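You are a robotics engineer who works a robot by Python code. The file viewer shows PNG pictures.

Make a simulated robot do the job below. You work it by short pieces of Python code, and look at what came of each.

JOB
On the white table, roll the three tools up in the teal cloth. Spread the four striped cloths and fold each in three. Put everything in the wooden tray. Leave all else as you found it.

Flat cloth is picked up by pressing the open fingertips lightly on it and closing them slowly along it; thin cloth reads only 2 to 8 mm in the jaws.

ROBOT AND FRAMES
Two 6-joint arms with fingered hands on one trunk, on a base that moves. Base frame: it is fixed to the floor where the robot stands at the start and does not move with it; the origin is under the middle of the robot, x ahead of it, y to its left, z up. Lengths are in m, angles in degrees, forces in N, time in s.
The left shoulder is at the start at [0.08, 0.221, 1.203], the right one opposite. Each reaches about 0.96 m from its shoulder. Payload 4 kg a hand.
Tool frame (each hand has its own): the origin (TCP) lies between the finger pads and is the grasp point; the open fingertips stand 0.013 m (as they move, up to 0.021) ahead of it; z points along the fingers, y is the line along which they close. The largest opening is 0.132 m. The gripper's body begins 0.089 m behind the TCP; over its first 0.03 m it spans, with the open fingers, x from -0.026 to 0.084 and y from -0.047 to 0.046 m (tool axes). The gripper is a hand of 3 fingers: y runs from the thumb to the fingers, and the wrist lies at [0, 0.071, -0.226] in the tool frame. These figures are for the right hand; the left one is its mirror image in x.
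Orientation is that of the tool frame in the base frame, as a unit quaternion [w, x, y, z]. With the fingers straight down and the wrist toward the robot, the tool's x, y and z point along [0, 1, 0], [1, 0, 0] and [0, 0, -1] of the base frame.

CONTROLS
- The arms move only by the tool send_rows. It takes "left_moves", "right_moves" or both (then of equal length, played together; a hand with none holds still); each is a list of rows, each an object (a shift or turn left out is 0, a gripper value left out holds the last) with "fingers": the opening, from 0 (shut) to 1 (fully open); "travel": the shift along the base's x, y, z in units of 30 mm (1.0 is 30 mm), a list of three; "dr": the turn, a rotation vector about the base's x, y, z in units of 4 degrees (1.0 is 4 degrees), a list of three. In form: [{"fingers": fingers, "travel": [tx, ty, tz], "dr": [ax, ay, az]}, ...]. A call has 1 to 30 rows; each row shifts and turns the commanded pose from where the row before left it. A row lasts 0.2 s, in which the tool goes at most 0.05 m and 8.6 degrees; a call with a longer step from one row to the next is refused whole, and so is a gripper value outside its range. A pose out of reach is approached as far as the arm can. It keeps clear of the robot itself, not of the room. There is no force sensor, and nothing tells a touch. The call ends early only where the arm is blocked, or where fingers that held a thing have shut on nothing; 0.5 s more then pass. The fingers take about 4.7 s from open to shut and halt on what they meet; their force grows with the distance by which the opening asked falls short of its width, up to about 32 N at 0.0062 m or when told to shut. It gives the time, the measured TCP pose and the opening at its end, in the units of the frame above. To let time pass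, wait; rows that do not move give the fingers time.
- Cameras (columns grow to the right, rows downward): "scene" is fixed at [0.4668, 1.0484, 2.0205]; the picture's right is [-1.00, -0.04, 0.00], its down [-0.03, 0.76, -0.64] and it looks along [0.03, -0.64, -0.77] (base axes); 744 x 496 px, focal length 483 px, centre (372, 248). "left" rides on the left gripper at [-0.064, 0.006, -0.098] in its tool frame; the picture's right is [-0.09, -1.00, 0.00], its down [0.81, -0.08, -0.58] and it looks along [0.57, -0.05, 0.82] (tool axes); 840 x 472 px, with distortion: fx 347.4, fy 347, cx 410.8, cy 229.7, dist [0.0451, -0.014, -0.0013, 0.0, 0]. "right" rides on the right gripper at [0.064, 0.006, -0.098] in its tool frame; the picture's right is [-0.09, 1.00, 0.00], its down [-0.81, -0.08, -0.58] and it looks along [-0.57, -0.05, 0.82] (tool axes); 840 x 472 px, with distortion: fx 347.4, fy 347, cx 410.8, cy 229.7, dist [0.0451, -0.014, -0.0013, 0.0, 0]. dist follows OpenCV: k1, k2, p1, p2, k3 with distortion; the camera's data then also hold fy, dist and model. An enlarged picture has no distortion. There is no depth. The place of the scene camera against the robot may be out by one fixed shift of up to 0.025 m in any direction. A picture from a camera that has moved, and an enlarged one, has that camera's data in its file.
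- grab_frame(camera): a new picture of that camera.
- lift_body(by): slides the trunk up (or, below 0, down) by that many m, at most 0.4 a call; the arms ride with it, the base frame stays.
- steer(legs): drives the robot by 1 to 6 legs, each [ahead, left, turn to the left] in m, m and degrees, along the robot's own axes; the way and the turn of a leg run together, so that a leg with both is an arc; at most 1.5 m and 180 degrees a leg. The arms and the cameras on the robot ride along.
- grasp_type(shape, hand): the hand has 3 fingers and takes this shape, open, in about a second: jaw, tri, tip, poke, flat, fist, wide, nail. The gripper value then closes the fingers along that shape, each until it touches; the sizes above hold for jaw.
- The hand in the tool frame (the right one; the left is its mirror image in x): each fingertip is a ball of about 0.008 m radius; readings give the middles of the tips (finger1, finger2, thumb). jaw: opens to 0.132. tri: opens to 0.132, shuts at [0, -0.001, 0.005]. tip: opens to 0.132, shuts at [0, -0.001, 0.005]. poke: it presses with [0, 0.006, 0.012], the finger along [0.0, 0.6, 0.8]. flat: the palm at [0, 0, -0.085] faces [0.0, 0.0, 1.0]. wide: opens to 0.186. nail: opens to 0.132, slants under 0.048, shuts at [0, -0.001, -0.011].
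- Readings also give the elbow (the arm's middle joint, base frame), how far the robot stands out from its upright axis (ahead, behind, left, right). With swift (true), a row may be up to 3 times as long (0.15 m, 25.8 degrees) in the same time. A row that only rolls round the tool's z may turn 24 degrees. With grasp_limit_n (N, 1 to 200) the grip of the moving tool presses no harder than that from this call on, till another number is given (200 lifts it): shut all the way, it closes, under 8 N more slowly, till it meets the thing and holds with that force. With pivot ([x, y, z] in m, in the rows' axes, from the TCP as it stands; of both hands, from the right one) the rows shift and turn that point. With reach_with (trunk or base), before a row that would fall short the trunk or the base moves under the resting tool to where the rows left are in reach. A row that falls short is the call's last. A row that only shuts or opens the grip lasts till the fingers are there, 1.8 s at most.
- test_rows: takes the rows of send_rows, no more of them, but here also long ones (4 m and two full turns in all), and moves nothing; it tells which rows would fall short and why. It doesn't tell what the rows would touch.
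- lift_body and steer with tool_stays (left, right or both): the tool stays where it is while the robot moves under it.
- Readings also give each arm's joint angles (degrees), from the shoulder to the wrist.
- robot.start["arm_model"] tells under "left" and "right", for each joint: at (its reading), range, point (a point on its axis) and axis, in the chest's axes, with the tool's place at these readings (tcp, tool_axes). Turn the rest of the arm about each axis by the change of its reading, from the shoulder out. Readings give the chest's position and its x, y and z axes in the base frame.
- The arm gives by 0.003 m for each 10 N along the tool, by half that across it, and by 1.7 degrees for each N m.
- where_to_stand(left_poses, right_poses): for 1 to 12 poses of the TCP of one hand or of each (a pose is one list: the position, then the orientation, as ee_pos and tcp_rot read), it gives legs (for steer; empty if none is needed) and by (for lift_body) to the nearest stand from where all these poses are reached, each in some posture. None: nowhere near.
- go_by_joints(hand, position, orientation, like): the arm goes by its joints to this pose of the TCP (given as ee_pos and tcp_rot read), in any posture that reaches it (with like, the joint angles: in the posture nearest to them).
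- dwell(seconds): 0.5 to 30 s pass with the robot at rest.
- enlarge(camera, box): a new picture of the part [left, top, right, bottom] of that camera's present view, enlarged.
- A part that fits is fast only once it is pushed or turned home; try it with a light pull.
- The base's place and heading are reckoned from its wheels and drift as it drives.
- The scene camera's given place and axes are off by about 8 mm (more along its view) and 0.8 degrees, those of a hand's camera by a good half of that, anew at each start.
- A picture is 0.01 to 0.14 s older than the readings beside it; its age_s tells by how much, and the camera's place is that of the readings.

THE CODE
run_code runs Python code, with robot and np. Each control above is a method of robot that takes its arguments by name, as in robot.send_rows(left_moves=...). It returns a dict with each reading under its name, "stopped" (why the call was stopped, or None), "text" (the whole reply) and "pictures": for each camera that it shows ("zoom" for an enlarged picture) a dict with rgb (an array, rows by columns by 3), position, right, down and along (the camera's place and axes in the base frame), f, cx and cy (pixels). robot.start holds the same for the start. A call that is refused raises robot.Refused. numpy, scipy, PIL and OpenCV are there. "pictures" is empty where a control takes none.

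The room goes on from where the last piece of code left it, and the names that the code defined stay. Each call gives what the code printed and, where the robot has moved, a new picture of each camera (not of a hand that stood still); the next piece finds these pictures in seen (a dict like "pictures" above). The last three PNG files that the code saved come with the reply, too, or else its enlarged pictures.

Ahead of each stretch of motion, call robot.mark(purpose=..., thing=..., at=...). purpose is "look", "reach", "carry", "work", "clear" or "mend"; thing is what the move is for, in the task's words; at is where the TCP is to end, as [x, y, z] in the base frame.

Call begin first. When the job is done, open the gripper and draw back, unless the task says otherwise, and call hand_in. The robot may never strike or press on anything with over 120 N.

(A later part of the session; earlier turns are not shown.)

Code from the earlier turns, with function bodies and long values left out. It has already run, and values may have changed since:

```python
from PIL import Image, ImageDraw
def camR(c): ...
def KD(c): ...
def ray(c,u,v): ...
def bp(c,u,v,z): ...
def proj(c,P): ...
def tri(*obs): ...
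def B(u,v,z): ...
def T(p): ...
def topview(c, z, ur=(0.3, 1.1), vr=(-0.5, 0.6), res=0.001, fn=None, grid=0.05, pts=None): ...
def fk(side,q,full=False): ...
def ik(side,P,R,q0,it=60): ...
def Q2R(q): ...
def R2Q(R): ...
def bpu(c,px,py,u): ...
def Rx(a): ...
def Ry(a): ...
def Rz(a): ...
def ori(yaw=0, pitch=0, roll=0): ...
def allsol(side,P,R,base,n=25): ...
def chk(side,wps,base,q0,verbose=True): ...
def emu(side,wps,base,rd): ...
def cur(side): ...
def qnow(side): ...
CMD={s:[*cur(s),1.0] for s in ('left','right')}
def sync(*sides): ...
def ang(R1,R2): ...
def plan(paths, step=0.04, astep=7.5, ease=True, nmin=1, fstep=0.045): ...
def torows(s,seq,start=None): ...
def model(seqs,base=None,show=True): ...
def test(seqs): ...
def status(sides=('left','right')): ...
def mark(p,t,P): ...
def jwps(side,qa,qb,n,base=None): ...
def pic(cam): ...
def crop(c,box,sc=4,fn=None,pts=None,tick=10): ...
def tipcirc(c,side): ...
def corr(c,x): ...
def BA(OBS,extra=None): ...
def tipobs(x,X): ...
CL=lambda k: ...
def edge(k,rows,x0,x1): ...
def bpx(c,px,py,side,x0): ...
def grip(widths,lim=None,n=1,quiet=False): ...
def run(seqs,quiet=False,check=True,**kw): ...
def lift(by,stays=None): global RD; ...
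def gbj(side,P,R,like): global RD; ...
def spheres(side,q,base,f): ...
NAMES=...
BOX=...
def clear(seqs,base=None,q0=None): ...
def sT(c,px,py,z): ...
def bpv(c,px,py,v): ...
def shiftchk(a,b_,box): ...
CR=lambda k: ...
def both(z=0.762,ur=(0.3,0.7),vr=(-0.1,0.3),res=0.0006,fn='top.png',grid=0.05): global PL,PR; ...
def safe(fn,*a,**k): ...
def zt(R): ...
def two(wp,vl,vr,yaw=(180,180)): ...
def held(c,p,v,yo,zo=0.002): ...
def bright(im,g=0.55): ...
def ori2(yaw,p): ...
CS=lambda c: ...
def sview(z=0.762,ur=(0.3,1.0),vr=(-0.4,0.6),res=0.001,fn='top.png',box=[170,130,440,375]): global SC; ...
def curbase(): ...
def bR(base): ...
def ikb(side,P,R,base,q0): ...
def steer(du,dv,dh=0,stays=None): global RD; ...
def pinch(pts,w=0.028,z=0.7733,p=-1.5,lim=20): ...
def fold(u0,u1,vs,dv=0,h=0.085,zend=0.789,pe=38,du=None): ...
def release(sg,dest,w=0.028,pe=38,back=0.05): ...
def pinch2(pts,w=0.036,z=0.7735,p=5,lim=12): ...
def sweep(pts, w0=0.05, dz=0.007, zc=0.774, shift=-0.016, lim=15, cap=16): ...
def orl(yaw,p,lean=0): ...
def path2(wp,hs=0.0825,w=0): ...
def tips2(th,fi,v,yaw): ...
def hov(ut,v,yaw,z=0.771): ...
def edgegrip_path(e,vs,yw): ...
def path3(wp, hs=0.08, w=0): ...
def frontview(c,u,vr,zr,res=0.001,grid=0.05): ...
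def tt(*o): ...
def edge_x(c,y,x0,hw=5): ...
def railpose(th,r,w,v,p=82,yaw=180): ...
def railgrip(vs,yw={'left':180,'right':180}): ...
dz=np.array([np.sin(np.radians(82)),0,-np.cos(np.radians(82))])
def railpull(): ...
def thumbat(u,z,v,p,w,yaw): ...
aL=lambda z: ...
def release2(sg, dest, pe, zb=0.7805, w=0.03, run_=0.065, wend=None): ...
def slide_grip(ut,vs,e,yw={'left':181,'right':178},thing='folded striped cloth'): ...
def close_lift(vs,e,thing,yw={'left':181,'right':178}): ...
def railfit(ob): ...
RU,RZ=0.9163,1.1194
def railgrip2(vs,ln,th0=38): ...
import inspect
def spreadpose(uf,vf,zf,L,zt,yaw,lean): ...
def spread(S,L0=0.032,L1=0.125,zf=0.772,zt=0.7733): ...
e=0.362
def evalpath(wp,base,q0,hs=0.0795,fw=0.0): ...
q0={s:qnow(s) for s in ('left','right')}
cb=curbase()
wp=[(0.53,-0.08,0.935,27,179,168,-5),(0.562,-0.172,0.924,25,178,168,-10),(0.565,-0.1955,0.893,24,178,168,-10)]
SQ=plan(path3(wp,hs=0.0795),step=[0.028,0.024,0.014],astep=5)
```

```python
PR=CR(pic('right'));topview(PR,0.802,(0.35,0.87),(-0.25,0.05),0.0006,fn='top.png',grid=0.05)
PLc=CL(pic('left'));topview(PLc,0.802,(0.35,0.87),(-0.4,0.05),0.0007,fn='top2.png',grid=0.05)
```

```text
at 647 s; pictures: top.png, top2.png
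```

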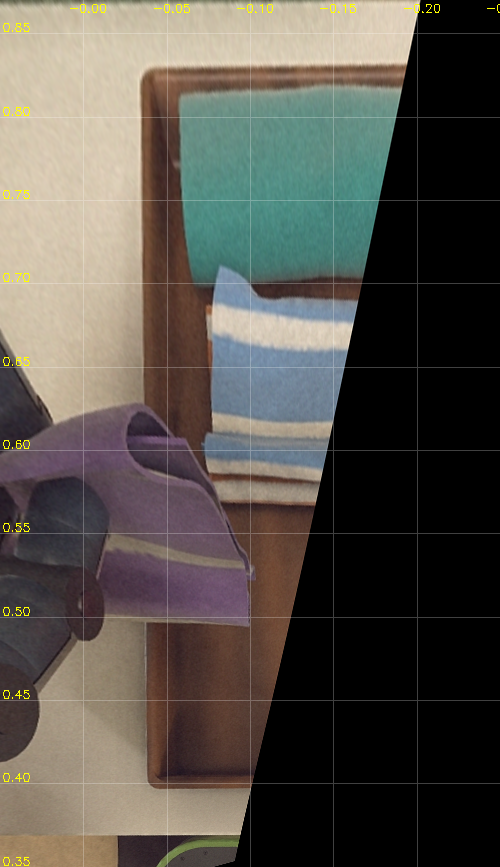

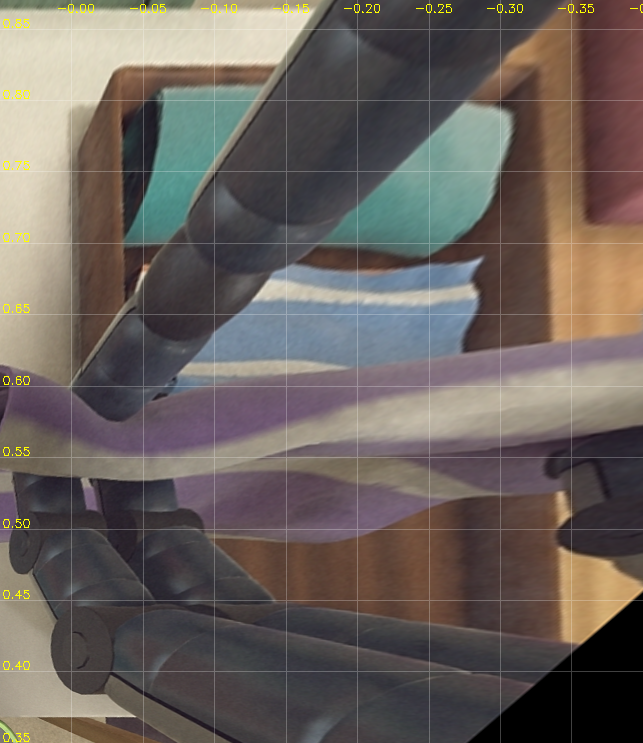

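```python
vc=-0.193
wp=[(0.525,-0.08,0.935,27,179,168,-5),(0.556,-0.170,0.924,25,178,168,-10),(0.562,vc,0.895,25,178,168,-10),(0.559,vc,0.872,24,178,168,-10),(0.512,vc,0.826,22,178,168,-9),(0.478,vc,0.798,19,178,168,-8),(0.464,vc,0.7895,17,178,168,-7)]
SQ=plan(path3(wp,hs=0.0795),step=[0.028,0.024,0.016,0.012,0.014,0.012,0.008],astep=5);clear(SQ);safe(run,SQ)
sview(z=0.772,ur=(0.3,0.9),vr=(-0.4,0.1),res=0.0008,fn='top2.png',box=[270,120,450,260])
both(z=0.773,ur=(0.37,0.65),vr=(-0.38,0.0),res=0.0006)
```

```text
clear {'trayL': (0.041, 'l.k2@23'), 'trayN': (0.012, 'l.k2@23'), 'wrail': (0.025, 'r.cam@9'), 'arms': (0.019, 'wrist-wrist@7')}
left 24 rows; model err 0.0001 margin 8 (j4) max dq 4 end [ -50    1    0  106  -40  -65 -128]
right 24 rows; model err 0.0001 margin 8 (j7) max dq 5 end [  -2  -20    0  125  -19  -50 -162]
t 653.0 chest z 1.2994
left at [ 0.4634 -0.1125  0.7896] d(mm) [-0.6  1.   0.1] dang 0.3 w 0.0074 q [ -51    0    0  106  -40  -64 -127] tips [[-0.0126, 0.0083, 0.0043], [0.0115, 0.0081, 0.0037], [0.0003, -0.0101, 0.0022]]
right at [ 0.4634 -0.2716  0.79  ] d(mm) [-0.6  0.9  0.5] dang 0.2 w 0.0085 q [  -2  -21    0  125  -19  -49 -161] tips [[0.0122, 0.0075, 0.0032], [-0.0113, 0.0083, 0.004], [0.0005, -0.009, 0.0003]]
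at 653 s; pictures: scene, right, left, top2.png, top.png
```

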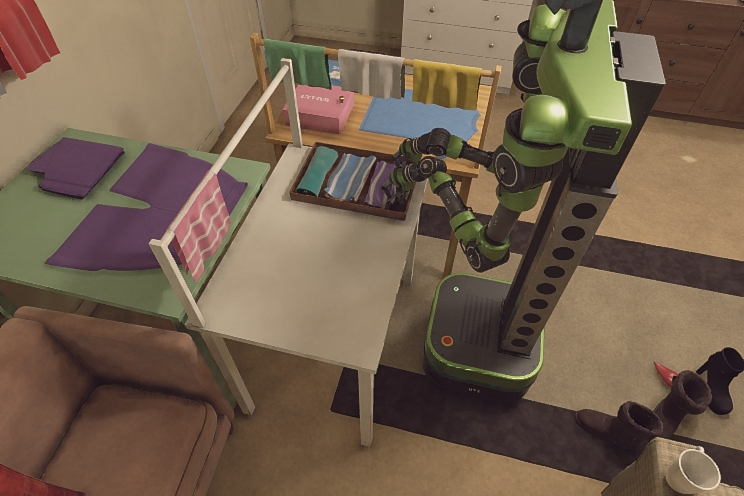

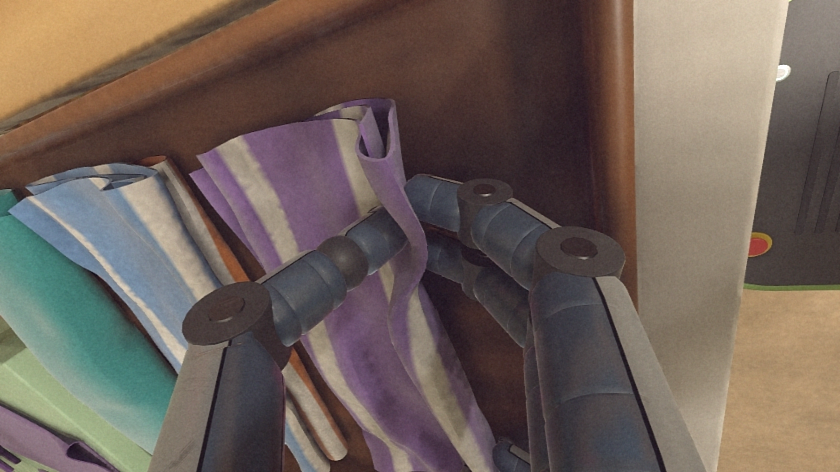

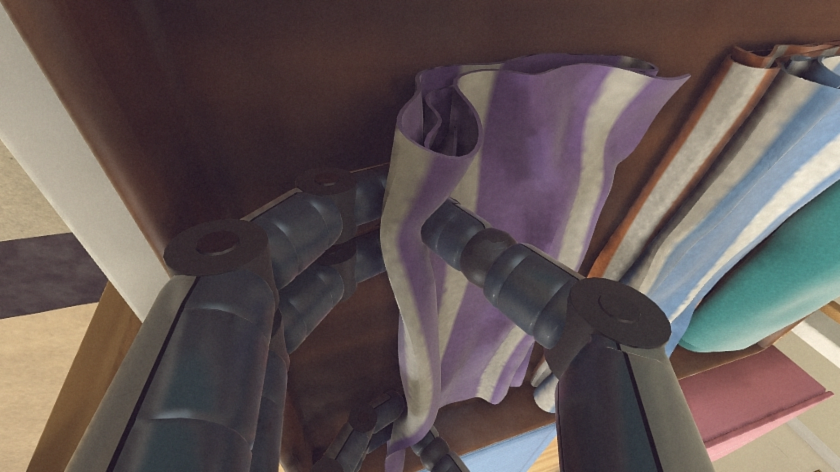

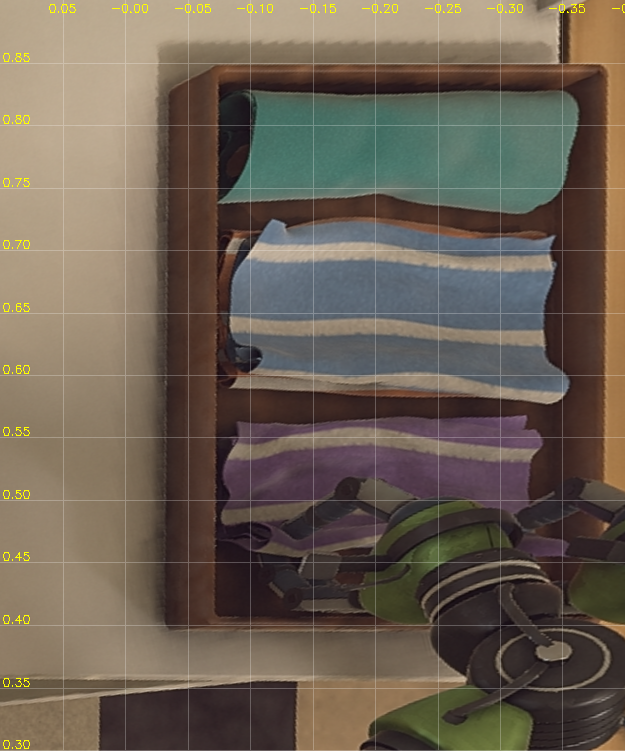

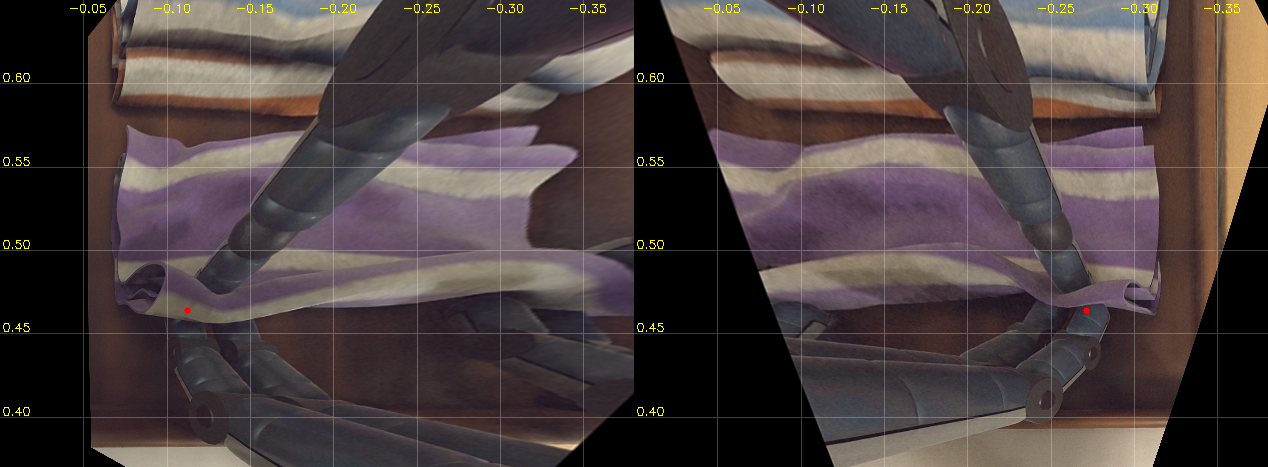

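```python
mark('clear','folded purple cloth',(0.45,-0.26,0.88))
wp=[(0.463,vc,0.7945,14,178,168,-7,0.021),(0.458,vc,0.808,10,178,168,-7,0.025),(0.447,vc,0.828,9,178,168,-7,0.027),(0.455,vc+0.02,0.875,14,178,168,-8,0.032)]
SQ=plan(path3(wp,hs=0.0795),step=[0.005,0.007,0.012,0.02],astep=5,fstep=0.04);clear(SQ);safe(run,SQ)
sview(z=0.772,ur=(0.3,0.9),vr=(-0.4,0.1),res=0.0008,fn='top2.png',box=[270,120,450,260])
both(z=0.773,ur=(0.37,0.65),vr=(-0.38,0.0),res=0.0006)
```

```text
clear {'trayL': (0.041, 'l.k2@0'), 'trayN': (0.013, 'l.k2@0'), 'wrail': (0.046, 'r.cam@11'), 'arms': (0.021, 'wrist-wrist@11')}
left 12 rows; model err 0.0001 margin 27 (j4) max dq 3 end [ -48    3    0  120  -32  -78 -139]
right 12 rows; model err 0.0001 margin 4 (j7) max dq 4 end [  -7  -15    0  137  -21  -71 -165]
t 655.9 chest z 1.2994
left at [ 0.4545 -0.0922  0.8757] d(mm) [-0.5  1.3  0.7] dang 0.3 w 0.0309 q [ -48    2    0  120  -32  -78 -139] tips [[-0.0121, 0.0242, 0.0052], [0.0115, 0.0234, 0.0052], [-0.0004, -0.0255, 0.0047]]
right at [ 0.4543 -0.2517  0.8756] d(mm) [-0.7  0.8  0.6] dang 0.3 w 0.0321 q [  -7  -16    0  137  -21  -70 -164] tips [[0.012, 0.0237, 0.0049], [-0.0121, 0.0239, 0.0054], [0.0009, -0.0254, 0.0042]]
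at 656 s; pictures: scene, right, left, top2.png, top.png
```

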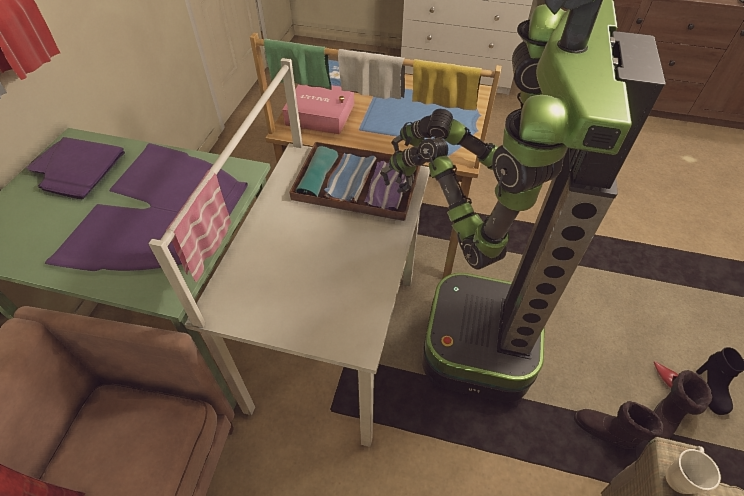

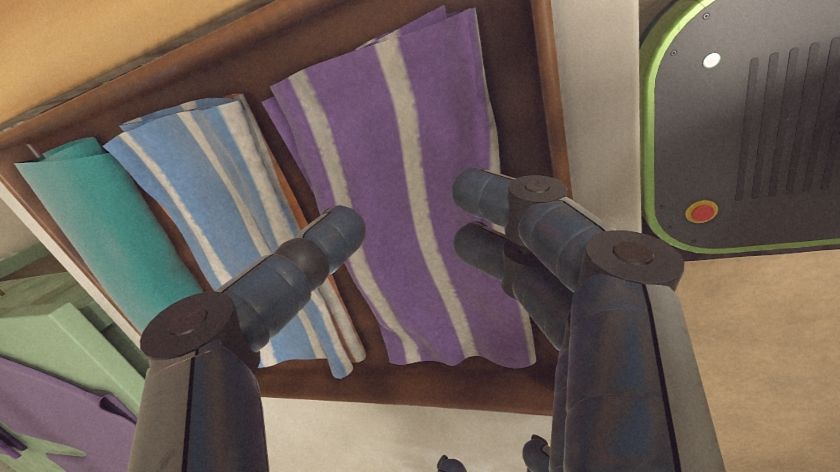

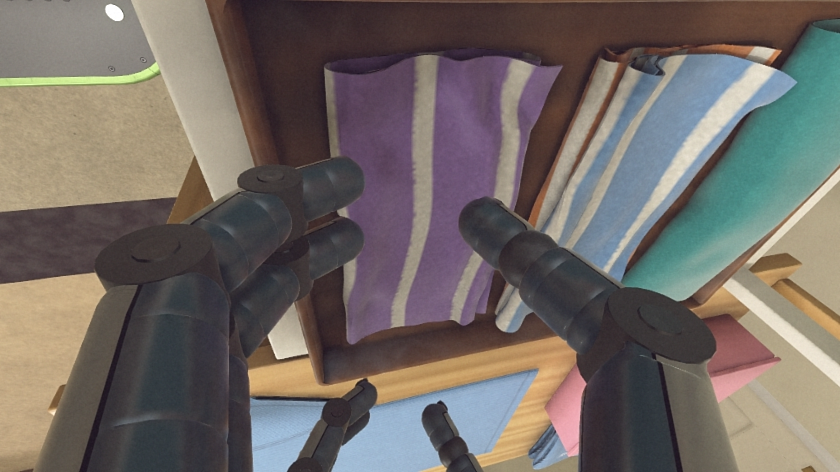

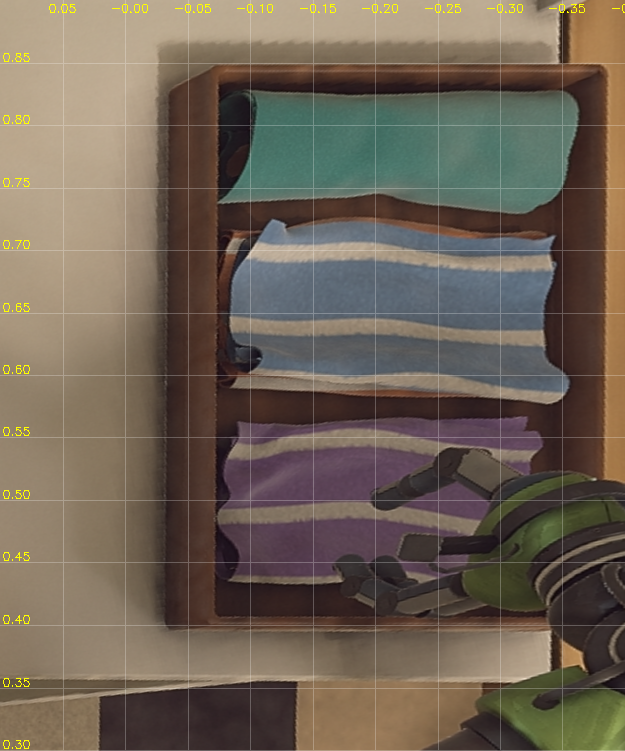

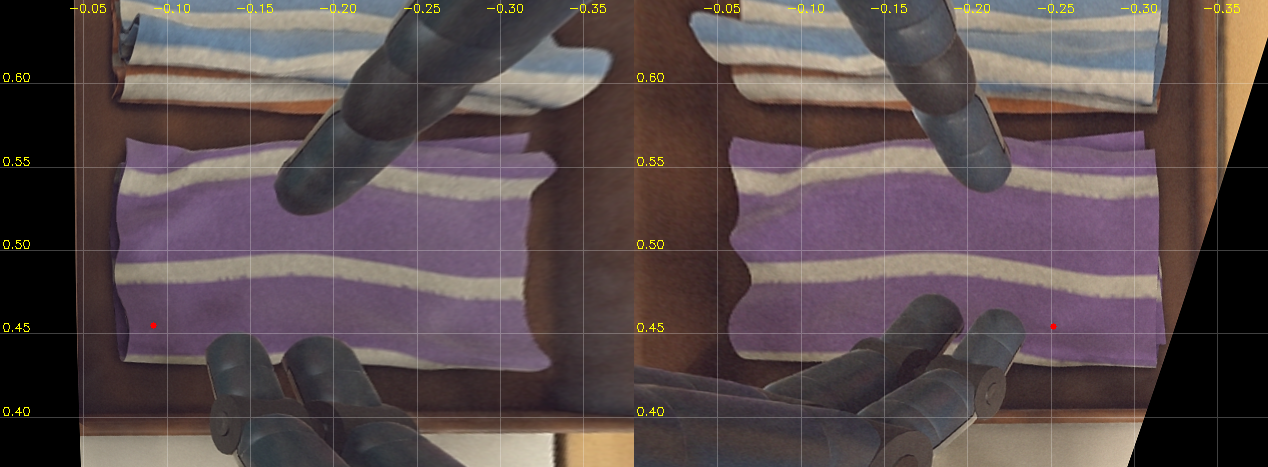

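```python
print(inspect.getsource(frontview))
SC=CS(robot.enlarge(camera='scene',box=[140,160,260,300])['pictures']['zoom'])
frontview(SC,0.905,(0.15,0.6),(0.85,1.17),0.0006,fn='top.png')
```

```text
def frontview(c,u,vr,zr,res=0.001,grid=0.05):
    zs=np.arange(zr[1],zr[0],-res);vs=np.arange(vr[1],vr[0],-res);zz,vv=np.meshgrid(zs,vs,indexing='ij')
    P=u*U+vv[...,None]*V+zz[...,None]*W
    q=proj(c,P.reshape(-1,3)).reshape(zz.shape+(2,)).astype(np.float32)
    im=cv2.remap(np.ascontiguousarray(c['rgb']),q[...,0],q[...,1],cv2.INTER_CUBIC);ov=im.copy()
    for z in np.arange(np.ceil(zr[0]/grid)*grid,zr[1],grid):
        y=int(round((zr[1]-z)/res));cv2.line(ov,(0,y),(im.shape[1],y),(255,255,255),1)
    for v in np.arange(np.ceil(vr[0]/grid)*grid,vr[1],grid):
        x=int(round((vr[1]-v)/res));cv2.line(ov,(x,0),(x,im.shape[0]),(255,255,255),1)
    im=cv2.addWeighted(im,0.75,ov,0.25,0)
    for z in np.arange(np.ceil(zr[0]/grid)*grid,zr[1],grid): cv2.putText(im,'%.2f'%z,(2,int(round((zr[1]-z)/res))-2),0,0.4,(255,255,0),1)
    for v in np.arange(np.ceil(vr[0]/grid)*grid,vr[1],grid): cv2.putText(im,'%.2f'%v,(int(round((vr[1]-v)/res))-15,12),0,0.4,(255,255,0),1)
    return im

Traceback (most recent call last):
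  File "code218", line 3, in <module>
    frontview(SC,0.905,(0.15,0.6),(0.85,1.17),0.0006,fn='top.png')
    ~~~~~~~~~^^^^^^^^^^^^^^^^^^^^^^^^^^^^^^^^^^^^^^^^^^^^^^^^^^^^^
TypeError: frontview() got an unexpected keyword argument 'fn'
at 656 s; pictures: 739_zoom.png
```

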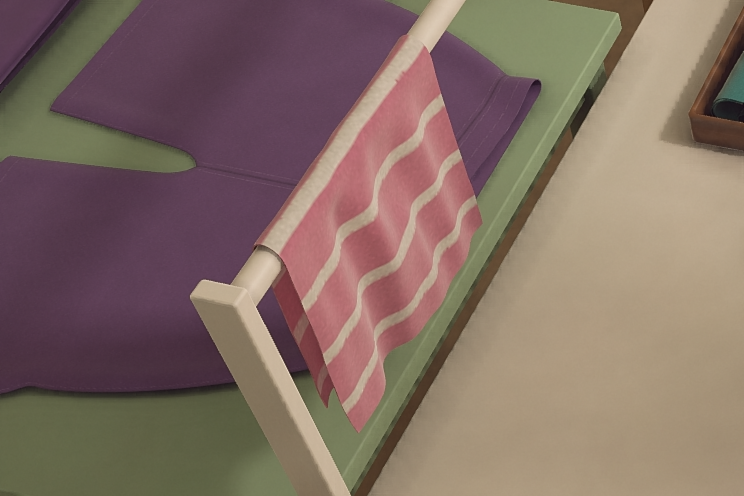

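```python
Image.fromarray(frontview(SC,0.905,(0.15,0.6),(0.85,1.17),0.0006)).save('top.png')
vc=0.3625
mark('reach','pink striped cloth on the rail',(0.858,vc-0.079,1.108))
wp=[(0.52,-0.09,0.93,28,179,171,-5,0.036),(0.66,-0.01,1.03,60,180,177,0,0.038)]
SQ=plan(path3(wp,hs=0.0795),step=[0.028,0.032],astep=6.5);clear(SQ);safe(run,SQ)
cb=curbase();steer(0.09-cb[0],0.345-cb[1])
wp=[(0.80,vc,1.085,76,180,180,0,0.038),(0.858,vc,1.108,82,180,180,0,0.038)]
SQ=plan(path3(wp,hs=0.079),step=[0.028,0.02],astep=6.5);clear(SQ);model(SQ)
```

```text
clear {'arms': (0.021, 'wrist-wrist@0')}
left 12 rows; model err 0.0000 margin 19 (j4) max dq 6 end [ -22    4    0  120  -44  -31 -144]
right 12 rows; model err 0.0000 margin 9 (j7) max dq 6 end [ -24    5    0  119  -51  -34 -137]
t 659.0 chest z 1.2994
left at [0.6594 0.0715 1.0302] d(mm) [-0.6  2.   0.2] dang 0.3 w 0.0357 q [ -22    3    0  120  -45  -30 -143] tips [[-0.0114, 0.0254, 0.0059], [0.0114, 0.0261, 0.0053], [0.0003, -0.0278, 0.0042]]
right at [ 0.6595 -0.0883  1.0307] d(mm) [-0.5  1.2  0.7] dang 0.2 w 0.0372 q [ -24    4    0  119  -52  -33 -136] tips [[0.0118, 0.0258, 0.0043], [-0.0124, 0.0264, 0.005], [-0.0001, -0.0283, 0.0039]]
steer None [0.091 0.367 0.238 1.296] 662.0
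clear {'rail': (0.022, 'r.th@7'), 'arms': (0.036, 'wrist-wrist@0')}
left 8 rows; model err 0.0001 margin 28 (j4) max dq 16 end [ -17   19    0   98 -112  -15  -77]
right 8 rows; model err 0.0001 margin 28 (j4) max dq 15 end [ -17   18    0   98 -112  -17  -76]
at 662 s; pictures: scene, right, left, top.png
```

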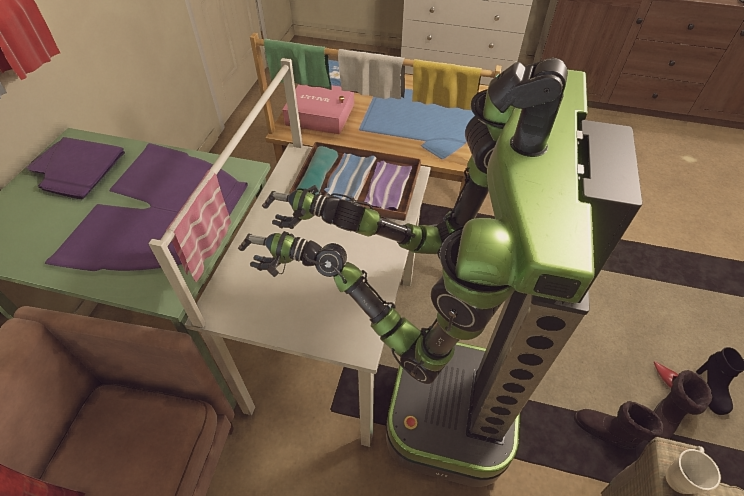

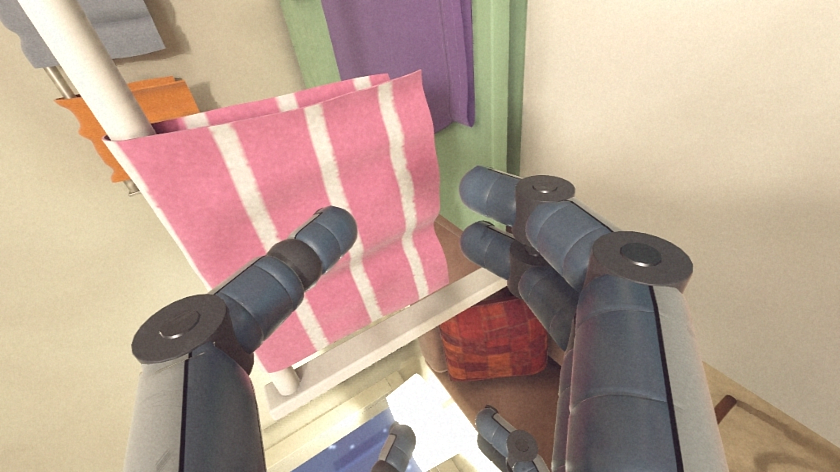

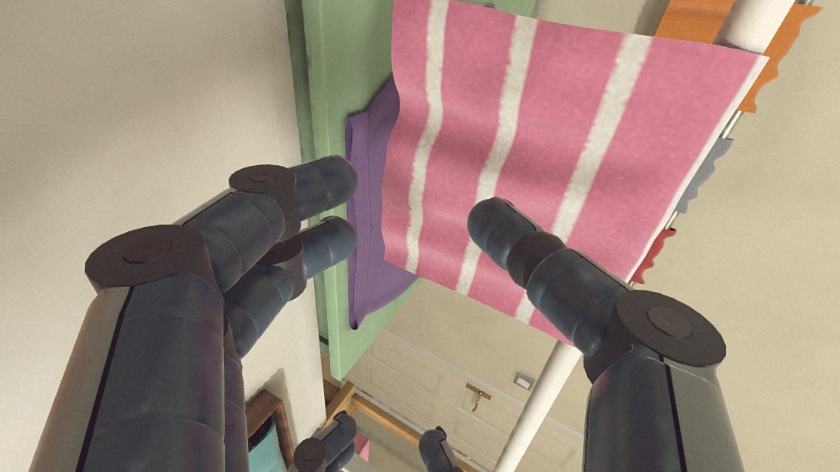

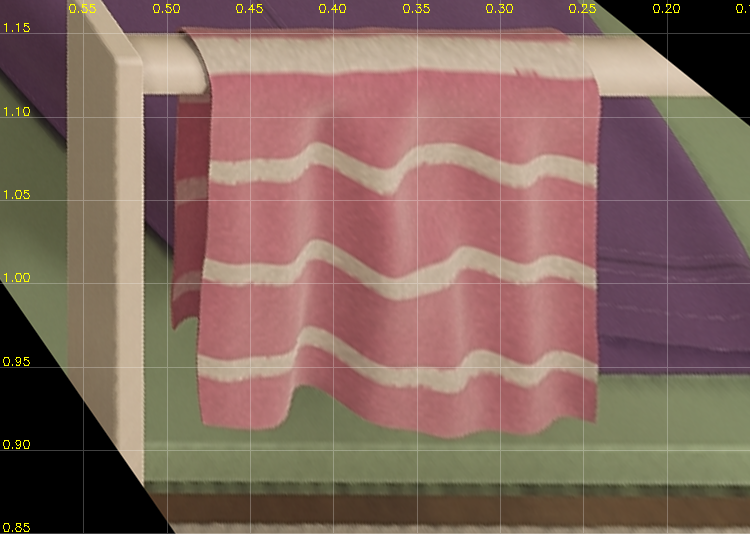

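```python
safe(run,SQ)
PL=CL(pic('left'));PR=CR(pic('right'))
```

```text
left 8 rows; model err 0.0001 margin 28 (j4) max dq 16 end [ -17   19    0   98 -112  -15  -77]
right 8 rows; model err 0.0001 margin 28 (j4) max dq 15 end [ -17   18    0   98 -112  -17  -76]
t 665.1 chest z 1.2962
left at [0.8574 0.44   1.1083] d(mm) [-0.6 -1.5  0.3] dang 0.2 w 0.0359 q [ -18   18    0   99 -115  -16  -75] tips [[-0.0114, 0.0254, 0.0059], [0.0114, 0.0261, 0.0053], [0.0003, -0.0278, 0.0042]]
right at [0.8568 0.282  1.1091] d(mm) [-1.2 -1.5  1.1] dang 0.1 w 0.0372 q [ -17   18    0   99 -113  -17  -74] tips [[0.0118, 0.0258, 0.0043], [-0.0124, 0.0264, 0.005], [-0.0001, -0.0283, 0.0039]]
at 665 s; pictures: scene, right, left
```

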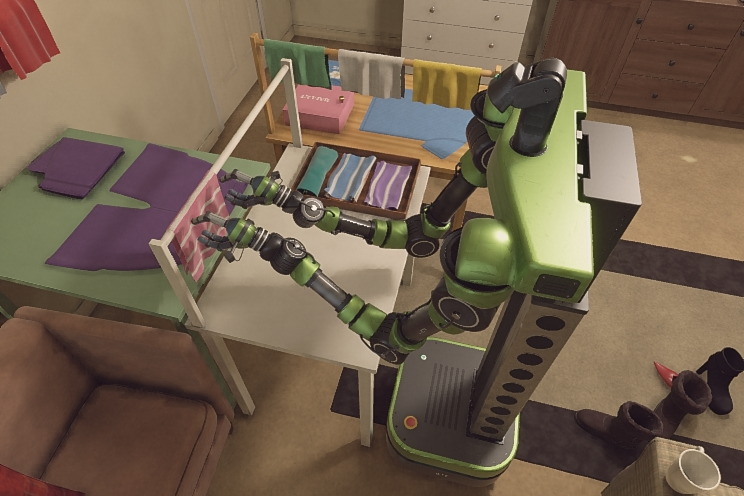

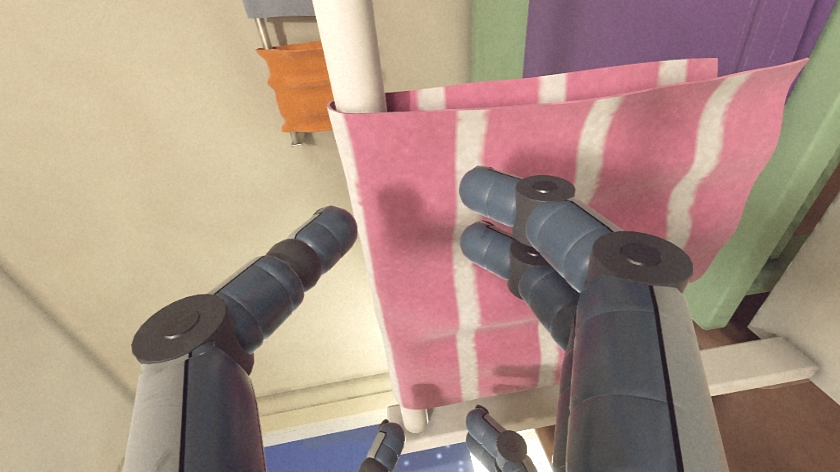

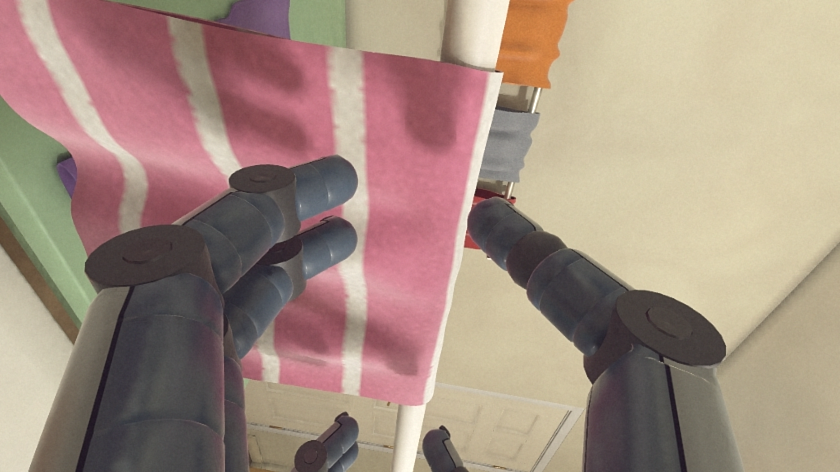

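```python
# silhouette points: (camera,row,approx col,side)
def tryfit(sgR,sgL):
    ob=[(PR,40,321,sgR),(PR,40,377,-sgR),(PR,90,332,sgR),(PR,85,384,-sgR),(PL,20,507,sgL),(PL,30,445,-sgL),(PL,450,417,sgL),(PL,450,395,-sgL)]
    return railfit(ob)
for a in (1,-1): tryfit(a,a)
for c,px in ((PR,[(350,113),(470,110),(607,97),(742,73),(808,58),(410,409),(468,402)]),(PL,[(470,67),(345,48),(188,20),(415,404),(352,395)])):
    print([np.round(T(bpu(c,x,y,0.904)),3) for x,y in px])
```

```text
[0.9203 1.1202] [ 0.9  1.2  0.9  1.4 -0.1  0.4 -1.1 -3.7] [-0.4, -0.1, -0.5, -0.8, -1.8, -1.4, -0.4, 0.6]
[0.597  1.1112] [-0.1  0.1 -0.1 -0.  -0.6 -2.   0.4  2.3] [-0.4, -0.1, -0.5, -0.8, -1.8, -1.4, -0.4, 0.6]
[array([0.836, 0.428, 1.123]), array([0.834, 0.433, 1.073]), array([0.834, 0.436, 1.012]), array([0.834, 0.434, 0.951]), array([0.835, 0.432, 0.922]), array([0.789, 0.655, 1.12 ]), array([0.788, 0.661, 1.074])]
[array([0.79 , 0.652, 1.121]), array([0.79 , 0.653, 1.074]), array([0.789, 0.656, 1.014]), array([0.836, 0.427, 1.123]), array([0.836, 0.423, 1.075])]
at 665 s; pictures: none, as the robot has not moved
```

```python
for c,px in ((PR,[(350,113),(470,110),(607,97),(742,73),(808,58),(410,409),(468,402)]),(PL,[(470,67),(345,48),(188,20),(415,404),(352,395)])):
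    print([np.round(bpu(c,x,y,0.906),3) for x,y in px])
print('right end');railfit([(PR,40,321,1),(PR,40,377,-1),(PR,90,332,1),(PR,85,384,-1),(PL,420,420,1),(PL,420,397,-1),(PL,450,416,1),(PL,450,394,-1)])
print('left end');railfit([(PL,20,505,1),(PL,55,499,1),(PL,20,445,-1),(PL,50,442,-1),(PR,418,402,1),(PR,418,427,-1)])
a=robot.enlarge(camera='left',box=[370,380,470,472])['pictures']['zoom']['rgb'];Image.fromarray(a).save('a.png')
b=robot.enlarge(camera='right',box=[370,380,470,460])['pictures']['zoom']['rgb'];Image.fromarray(b).save('b.png')
print(RU,RZ,dz)
```

```text
[array([0.906, 0.253, 1.124]), array([0.906, 0.258, 1.072]), array([0.906, 0.261, 1.01 ]), array([0.906, 0.26 , 0.949]), array([0.906, 0.257, 0.919]), array([0.906, 0.488, 1.12 ]), array([0.906, 0.494, 1.073])]
[array([0.906, 0.481, 1.121]), array([0.906, 0.483, 1.073]), array([0.906, 0.485, 1.012]), array([0.906, 0.248, 1.123]), array([0.906, 0.244, 1.074])]
right end
[0.9206 1.1204] [ 1.1  1.5  1.1  1.6 -0.7 -0.3 -0.9 -3.5] [-0.4, -0.1, -0.5, -0.8, 2.5, -0.9, 0.6, 1.6]
left end
[0.9168 1.1192] [-0.7 -0.7 -0.6 -0.6  1.6  1.1] [0.2, -1.2, -0.3, -1.2, 0.2, 0.2]
0.9163 1.1194 [ 0.9903  0.     -0.1392]
at 665 s; pictures: a.png, b.png
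```

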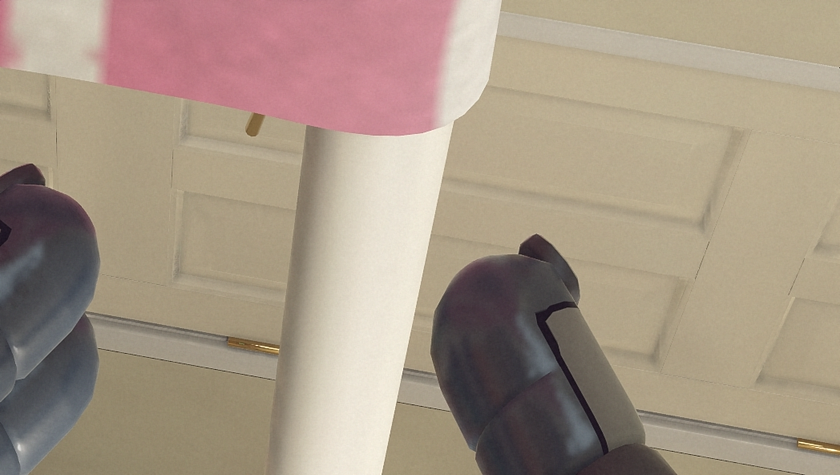

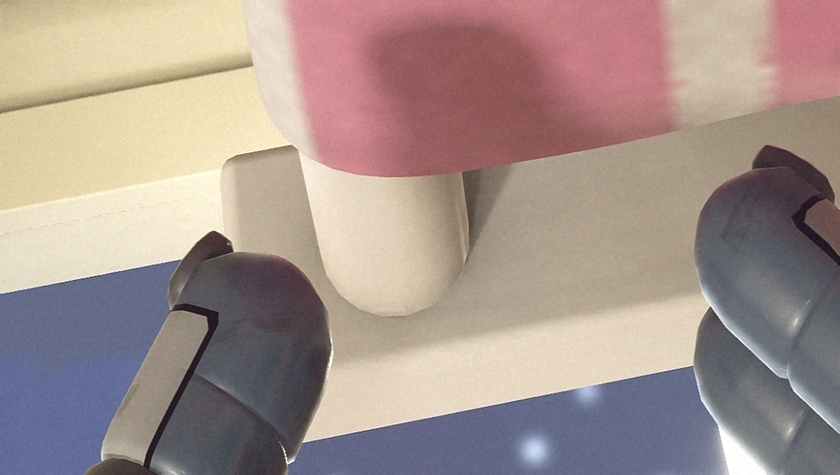

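```python
print(tt((PR,473,110),(PL,351,394)),tt((PR,469,402),(PL,345,48)))
print(tt((PR,345,113),(PL,425,403)),tt((PR,401,406),(PL,490,72)))
print(tt((PR,607,97),(PL,270,383)),tt((PR,546,386),(PL,187,20)))
```

```text
(array([0.8995, 0.2565, 1.0743]), [0.0012, 0.0012]) (array([0.9004, 0.4834, 1.0743]), [0.0005, 0.0005])
(array([0.9055, 0.2527, 1.1277]), [0.0022, 0.0022]) (array([0.9055, 0.4807, 1.1276]), [0.0008, 0.0008])
(array([0.8966, 0.2584, 1.0166]), [0.0004, 0.0004]) (array([0.9037, 0.485 , 1.0114]), [0.0017, 0.0017])
at 665 s; pictures: none, as the robot has not moved
```

```python
RU,RZ=0.917,1.1196
vc=0.367;vs={'left':vc+0.079,'right':vc-0.079}
mark('reach','pink striped cloth on the rail',(0.912,vs['right'],1.119))
sq=railgrip2(vs,0,58);model(sq);safe(run,sq,grasp_limit_n=8);safe(grip,{'left':0,'right':0},8)
```

```text
left 10 rows; model err 0.0001 margin 41 (j5) max dq 5 end [ -15   27    0   88 -122  -14  -66]
right 10 rows; model err 0.0001 margin 43 (j5) max dq 4 end [ -16   27    0   88 -121  -17  -66]
left 10 rows; model err 0.0001 margin 41 (j5) max dq 5 end [ -15   27    0   88 -122  -14  -66]
right 10 rows; model err 0.0001 margin 43 (j5) max dq 4 end [ -16   27    0   88 -121  -17  -66]
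t 667.7 chest z 1.2962
left at [0.9054 0.4445 1.1213] d(mm) [-6.  -1.5  1.7] dang 0.4 w 0.025 q [ -16   26    0   89 -124  -15  -64] tips [[-0.0123, 0.0181, 0.0048], [0.0122, 0.0177, 0.004], [0.0004, -0.0164, 0.0018]]
right at [0.9036 0.2861 1.1223] d(mm) [-7.8 -1.9  2.7] dang 0.2 w 0.0225 q [ -16   25    0   89 -121  -17  -66] tips [[0.0121, 0.0178, 0.004], [-0.0114, 0.0184, 0.0037], [0.0001, -0.0149, 0.002]]
left 1 rows; model err 0.0000 margin 40 (j5) max dq 1 end [ -15   27    0   87 -124  -15  -64]
right 1 rows; model err 0.0000 margin 42 (j5) max dq 2 end [ -16   27    0   87 -122  -17  -65]
t 668.4 chest z 1.2962
left at [0.9055 0.4446 1.1214] d(mm) [-5.9 -1.4  1.8] dang 0.4 w 0.0254 q [ -16   26    0   89 -124  -15  -64] tips [[-0.0123, 0.0181, 0.0048], [0.0122, 0.0177, 0.004], [0.0004, -0.0164, 0.0018]]
right at [0.9049 0.2862 1.122 ] d(mm) [-6.5 -1.8  2.4] dang 0.2 w 0.0224 q [ -16   26    0   89 -121  -17  -66] tips [[0.012, 0.0191, 0.0047], [-0.0119, 0.0187, 0.0059], [-0.0001, -0.017, 0.0033]]
at 668 s; pictures: scene, right, left
```

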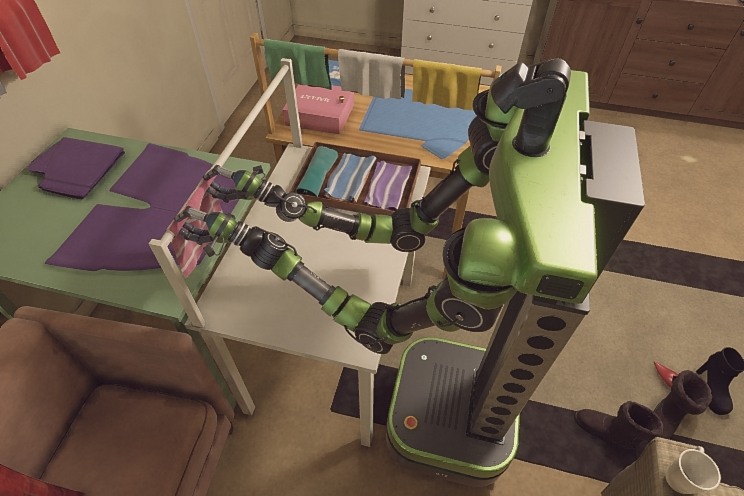

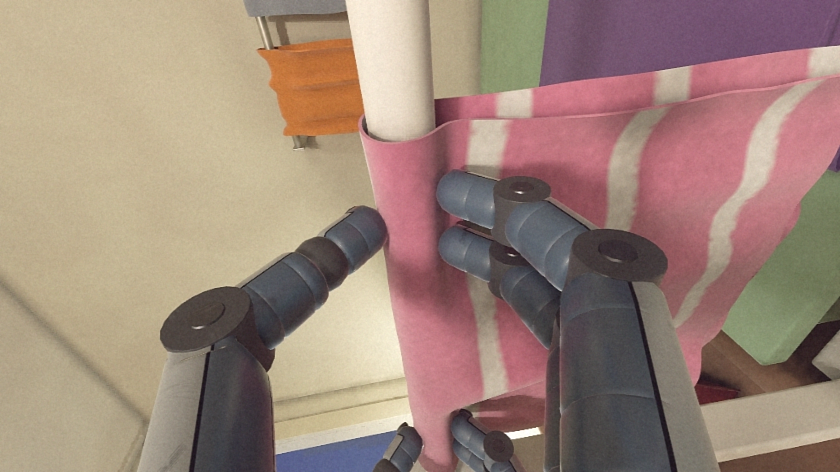

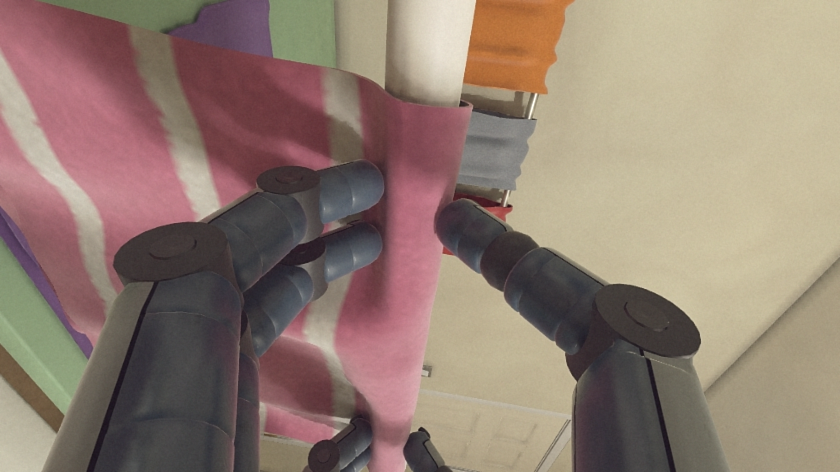

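```python
mark('carry','pink striped cloth off the rail',(0.88,vs['right'],1.125))
railpull()
```

```text
left 11 rows; model err 0.0001 margin 42 (j5) max dq 2 end [ -16   23    0   95 -111  -14  -78]
right 11 rows; model err 0.0001 margin 44 (j5) max dq 2 end [ -17   23    0   94 -111  -16  -77]
STOPPED stopped in row 8 (left hand): the held thing left the tool; the commanded pose is now the measured one
left at [0.8898 0.4442 1.1238] d(mm) [ 9.1 -1.8 -1.1] dang 0.2 w 0.0012 q [ -16   23    0   94 -116  -14  -73] tips [[-0.0121, 0.0099, 0.0059], [0.012, 0.0091, 0.0064], [0.0, -0.0092, 0.0037]]
right at [0.8893 0.2867 1.1242] d(mm) [ 8.6 -1.3 -0.7] dang 0.1 w 0.0092 q [ -16   23    0   94 -114  -16  -73] tips [[0.0126, 0.009, 0.0031], [-0.0124, 0.0084, 0.003], [0.0007, -0.007, 0.0017]]
stopped; at [0.8898 0.4442 1.1238] [0.8893 0.2867 1.1242]
at 670 s; pictures: scene, right, left
```

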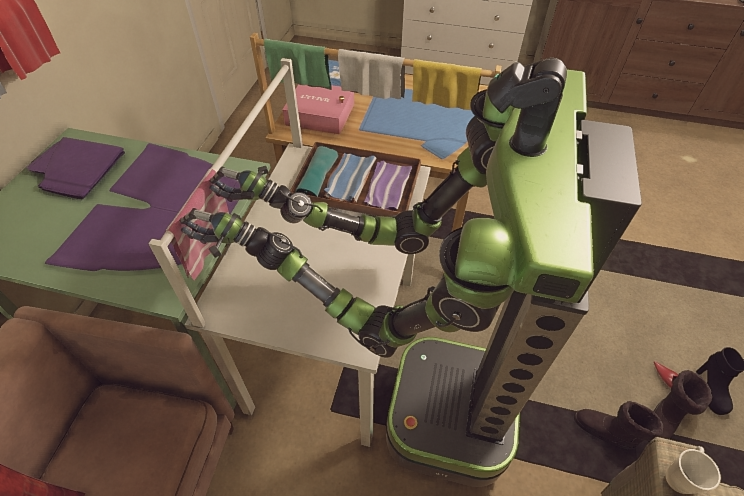

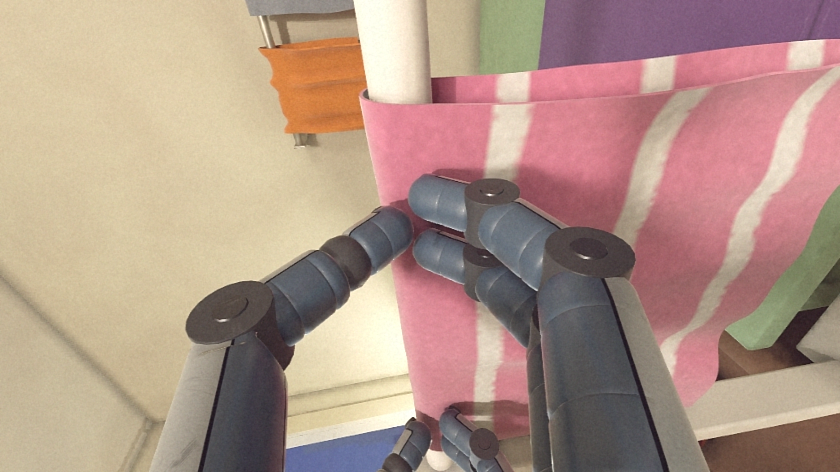

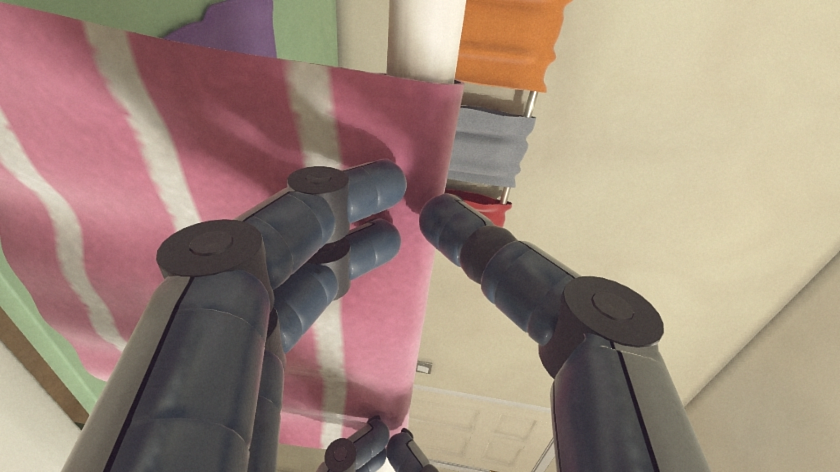

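```python
sync()
PL=CL(pic('left'));PR=CR(pic('right'))
print(tt((PR,512,103),(PL,335,447)),tt((PR,487,438),(PL,308,65)))
print([np.round(bpu(PR,x,y,0.904),3) for x,y in [(512,103),(690,90)]],[np.round(bpu(PR,x,y,0.93),3) for x,y in [(513,72),(658,57),(806,42)]])
print([np.round(bpu(PL,x,y,0.904),3) for x,y in [(308,65),(105,27)]])
railfit([(PR,30,356,1),(PR,30,428,-1),(PR,80,364,1),(PR,70,430,-1),(PL,20,463,1),(PL,70,457,1),(PL,20,389,-1),(PL,60,388,-1)])
print({s:CMD[s] for s in CMD})
```

```text
(array([0.8993, 0.251 , 1.0871]), [0.0025, 0.0025]) (array([0.904 , 0.4861, 1.0856]), [0.0019, 0.0019])
[array([0.904, 0.253, 1.083]), array([0.904, 0.257, 1.019])] [array([0.93 , 0.249, 1.072]), array([0.93 , 0.251, 1.013]), array([0.93 , 0.254, 0.949])]
[array([0.904, 0.486, 1.088]), array([0.904, 0.489, 1.025])]
[0.9174 1.1195] [ 0.6  0.5  0.7  0.6 -0.7 -0.7 -0.5 -0.4] [1.8, -1.2, 1.7, -0.8, -1.4, -2.7, -1.5, -2.3]
{'left': [array([0.8898, 0.4442, 1.1238]), array([[-0.0001, -0.1363,  0.9907],
       [-1.    , -0.0017, -0.0003],
       [ 0.0017, -0.9907, -0.1363]]), 0.0], 'right': [array([0.8893, 0.2867, 1.1242]), array([[-0.0012, -0.1395,  0.9902],
       [-1.    ,  0.0011, -0.001 ],
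       [-0.0009, -0.9902, -0.1395]]), 0.0]}
at 672 s; pictures: none, as the robot has not moved
```

```python
RU,RZ=0.9176,1.1200
mark('mend','pink striped cloth on the rail (grip anew, deeper)',(0.915,vs['right'],1.12))
def rp(s,th,r,w):
    P,R,w=railpose(th,r,w,vs[s]);return (P,orl(180,82,0),w)
def rc(s,w,ahead=0.002):
    d=np.array([np.cos(np.radians(82)),np.sin(np.radians(82))]);m=np.array([RU,RZ])+ahead*np.array([d[1],-d[0]])
    P,R,w=tips2(m+d*(w+0.017)/2,m-d*(w+0.017)/2,vs[s],180);return (P,orl(180,82,0),w)
P={s:[((0.884,vs[s],1.116),orl(180,82,0),0.026),rp(s,54,0.027,0.034),rp(s,45,0.0196,0.034),rp(s,25,0.0196,0.034),rp(s,5,0.0196,0.034),rp(s,-10,0.0198,0.034),rc(s,0.034)] for s in vs}
sq=plan(P,step=[0.008,0.006,0.005,0.005,0.005,0.005,0.004],fstep=0.04);safe(run,sq,grasp_limit_n=8)
```

```text
left 15 rows; model err 0.0001 margin 39 (j5) max dq 3 end [ -15   27    0   88 -123  -14  -65]
right 15 rows; model err 0.0001 margin 41 (j5) max dq 2 end [ -16   27    0   87 -121  -17  -65]
t 676.1 chest z 1.2962
left at [0.9146 0.446  1.1199] d(mm) [-0.5  0.  -0.4] dang 0.2 w 0.0341 q [ -15   26    0   88 -125  -15  -63] tips [[-0.0121, 0.0256, 0.0053], [0.012, 0.0258, 0.0053], [0.0002, -0.0261, 0.0045]]
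right at [0.9144 0.2882 1.1205] d(mm) [-0.7  0.2  0.2] dang 0.3 w 0.0328 q [ -16   26    0   88 -122  -17  -64] tips [[0.0126, 0.0251, 0.006], [-0.0117, 0.0247, 0.0052], [-0.0006, -0.0264, 0.0039]]
at 676 s; pictures: scene, right, left
```

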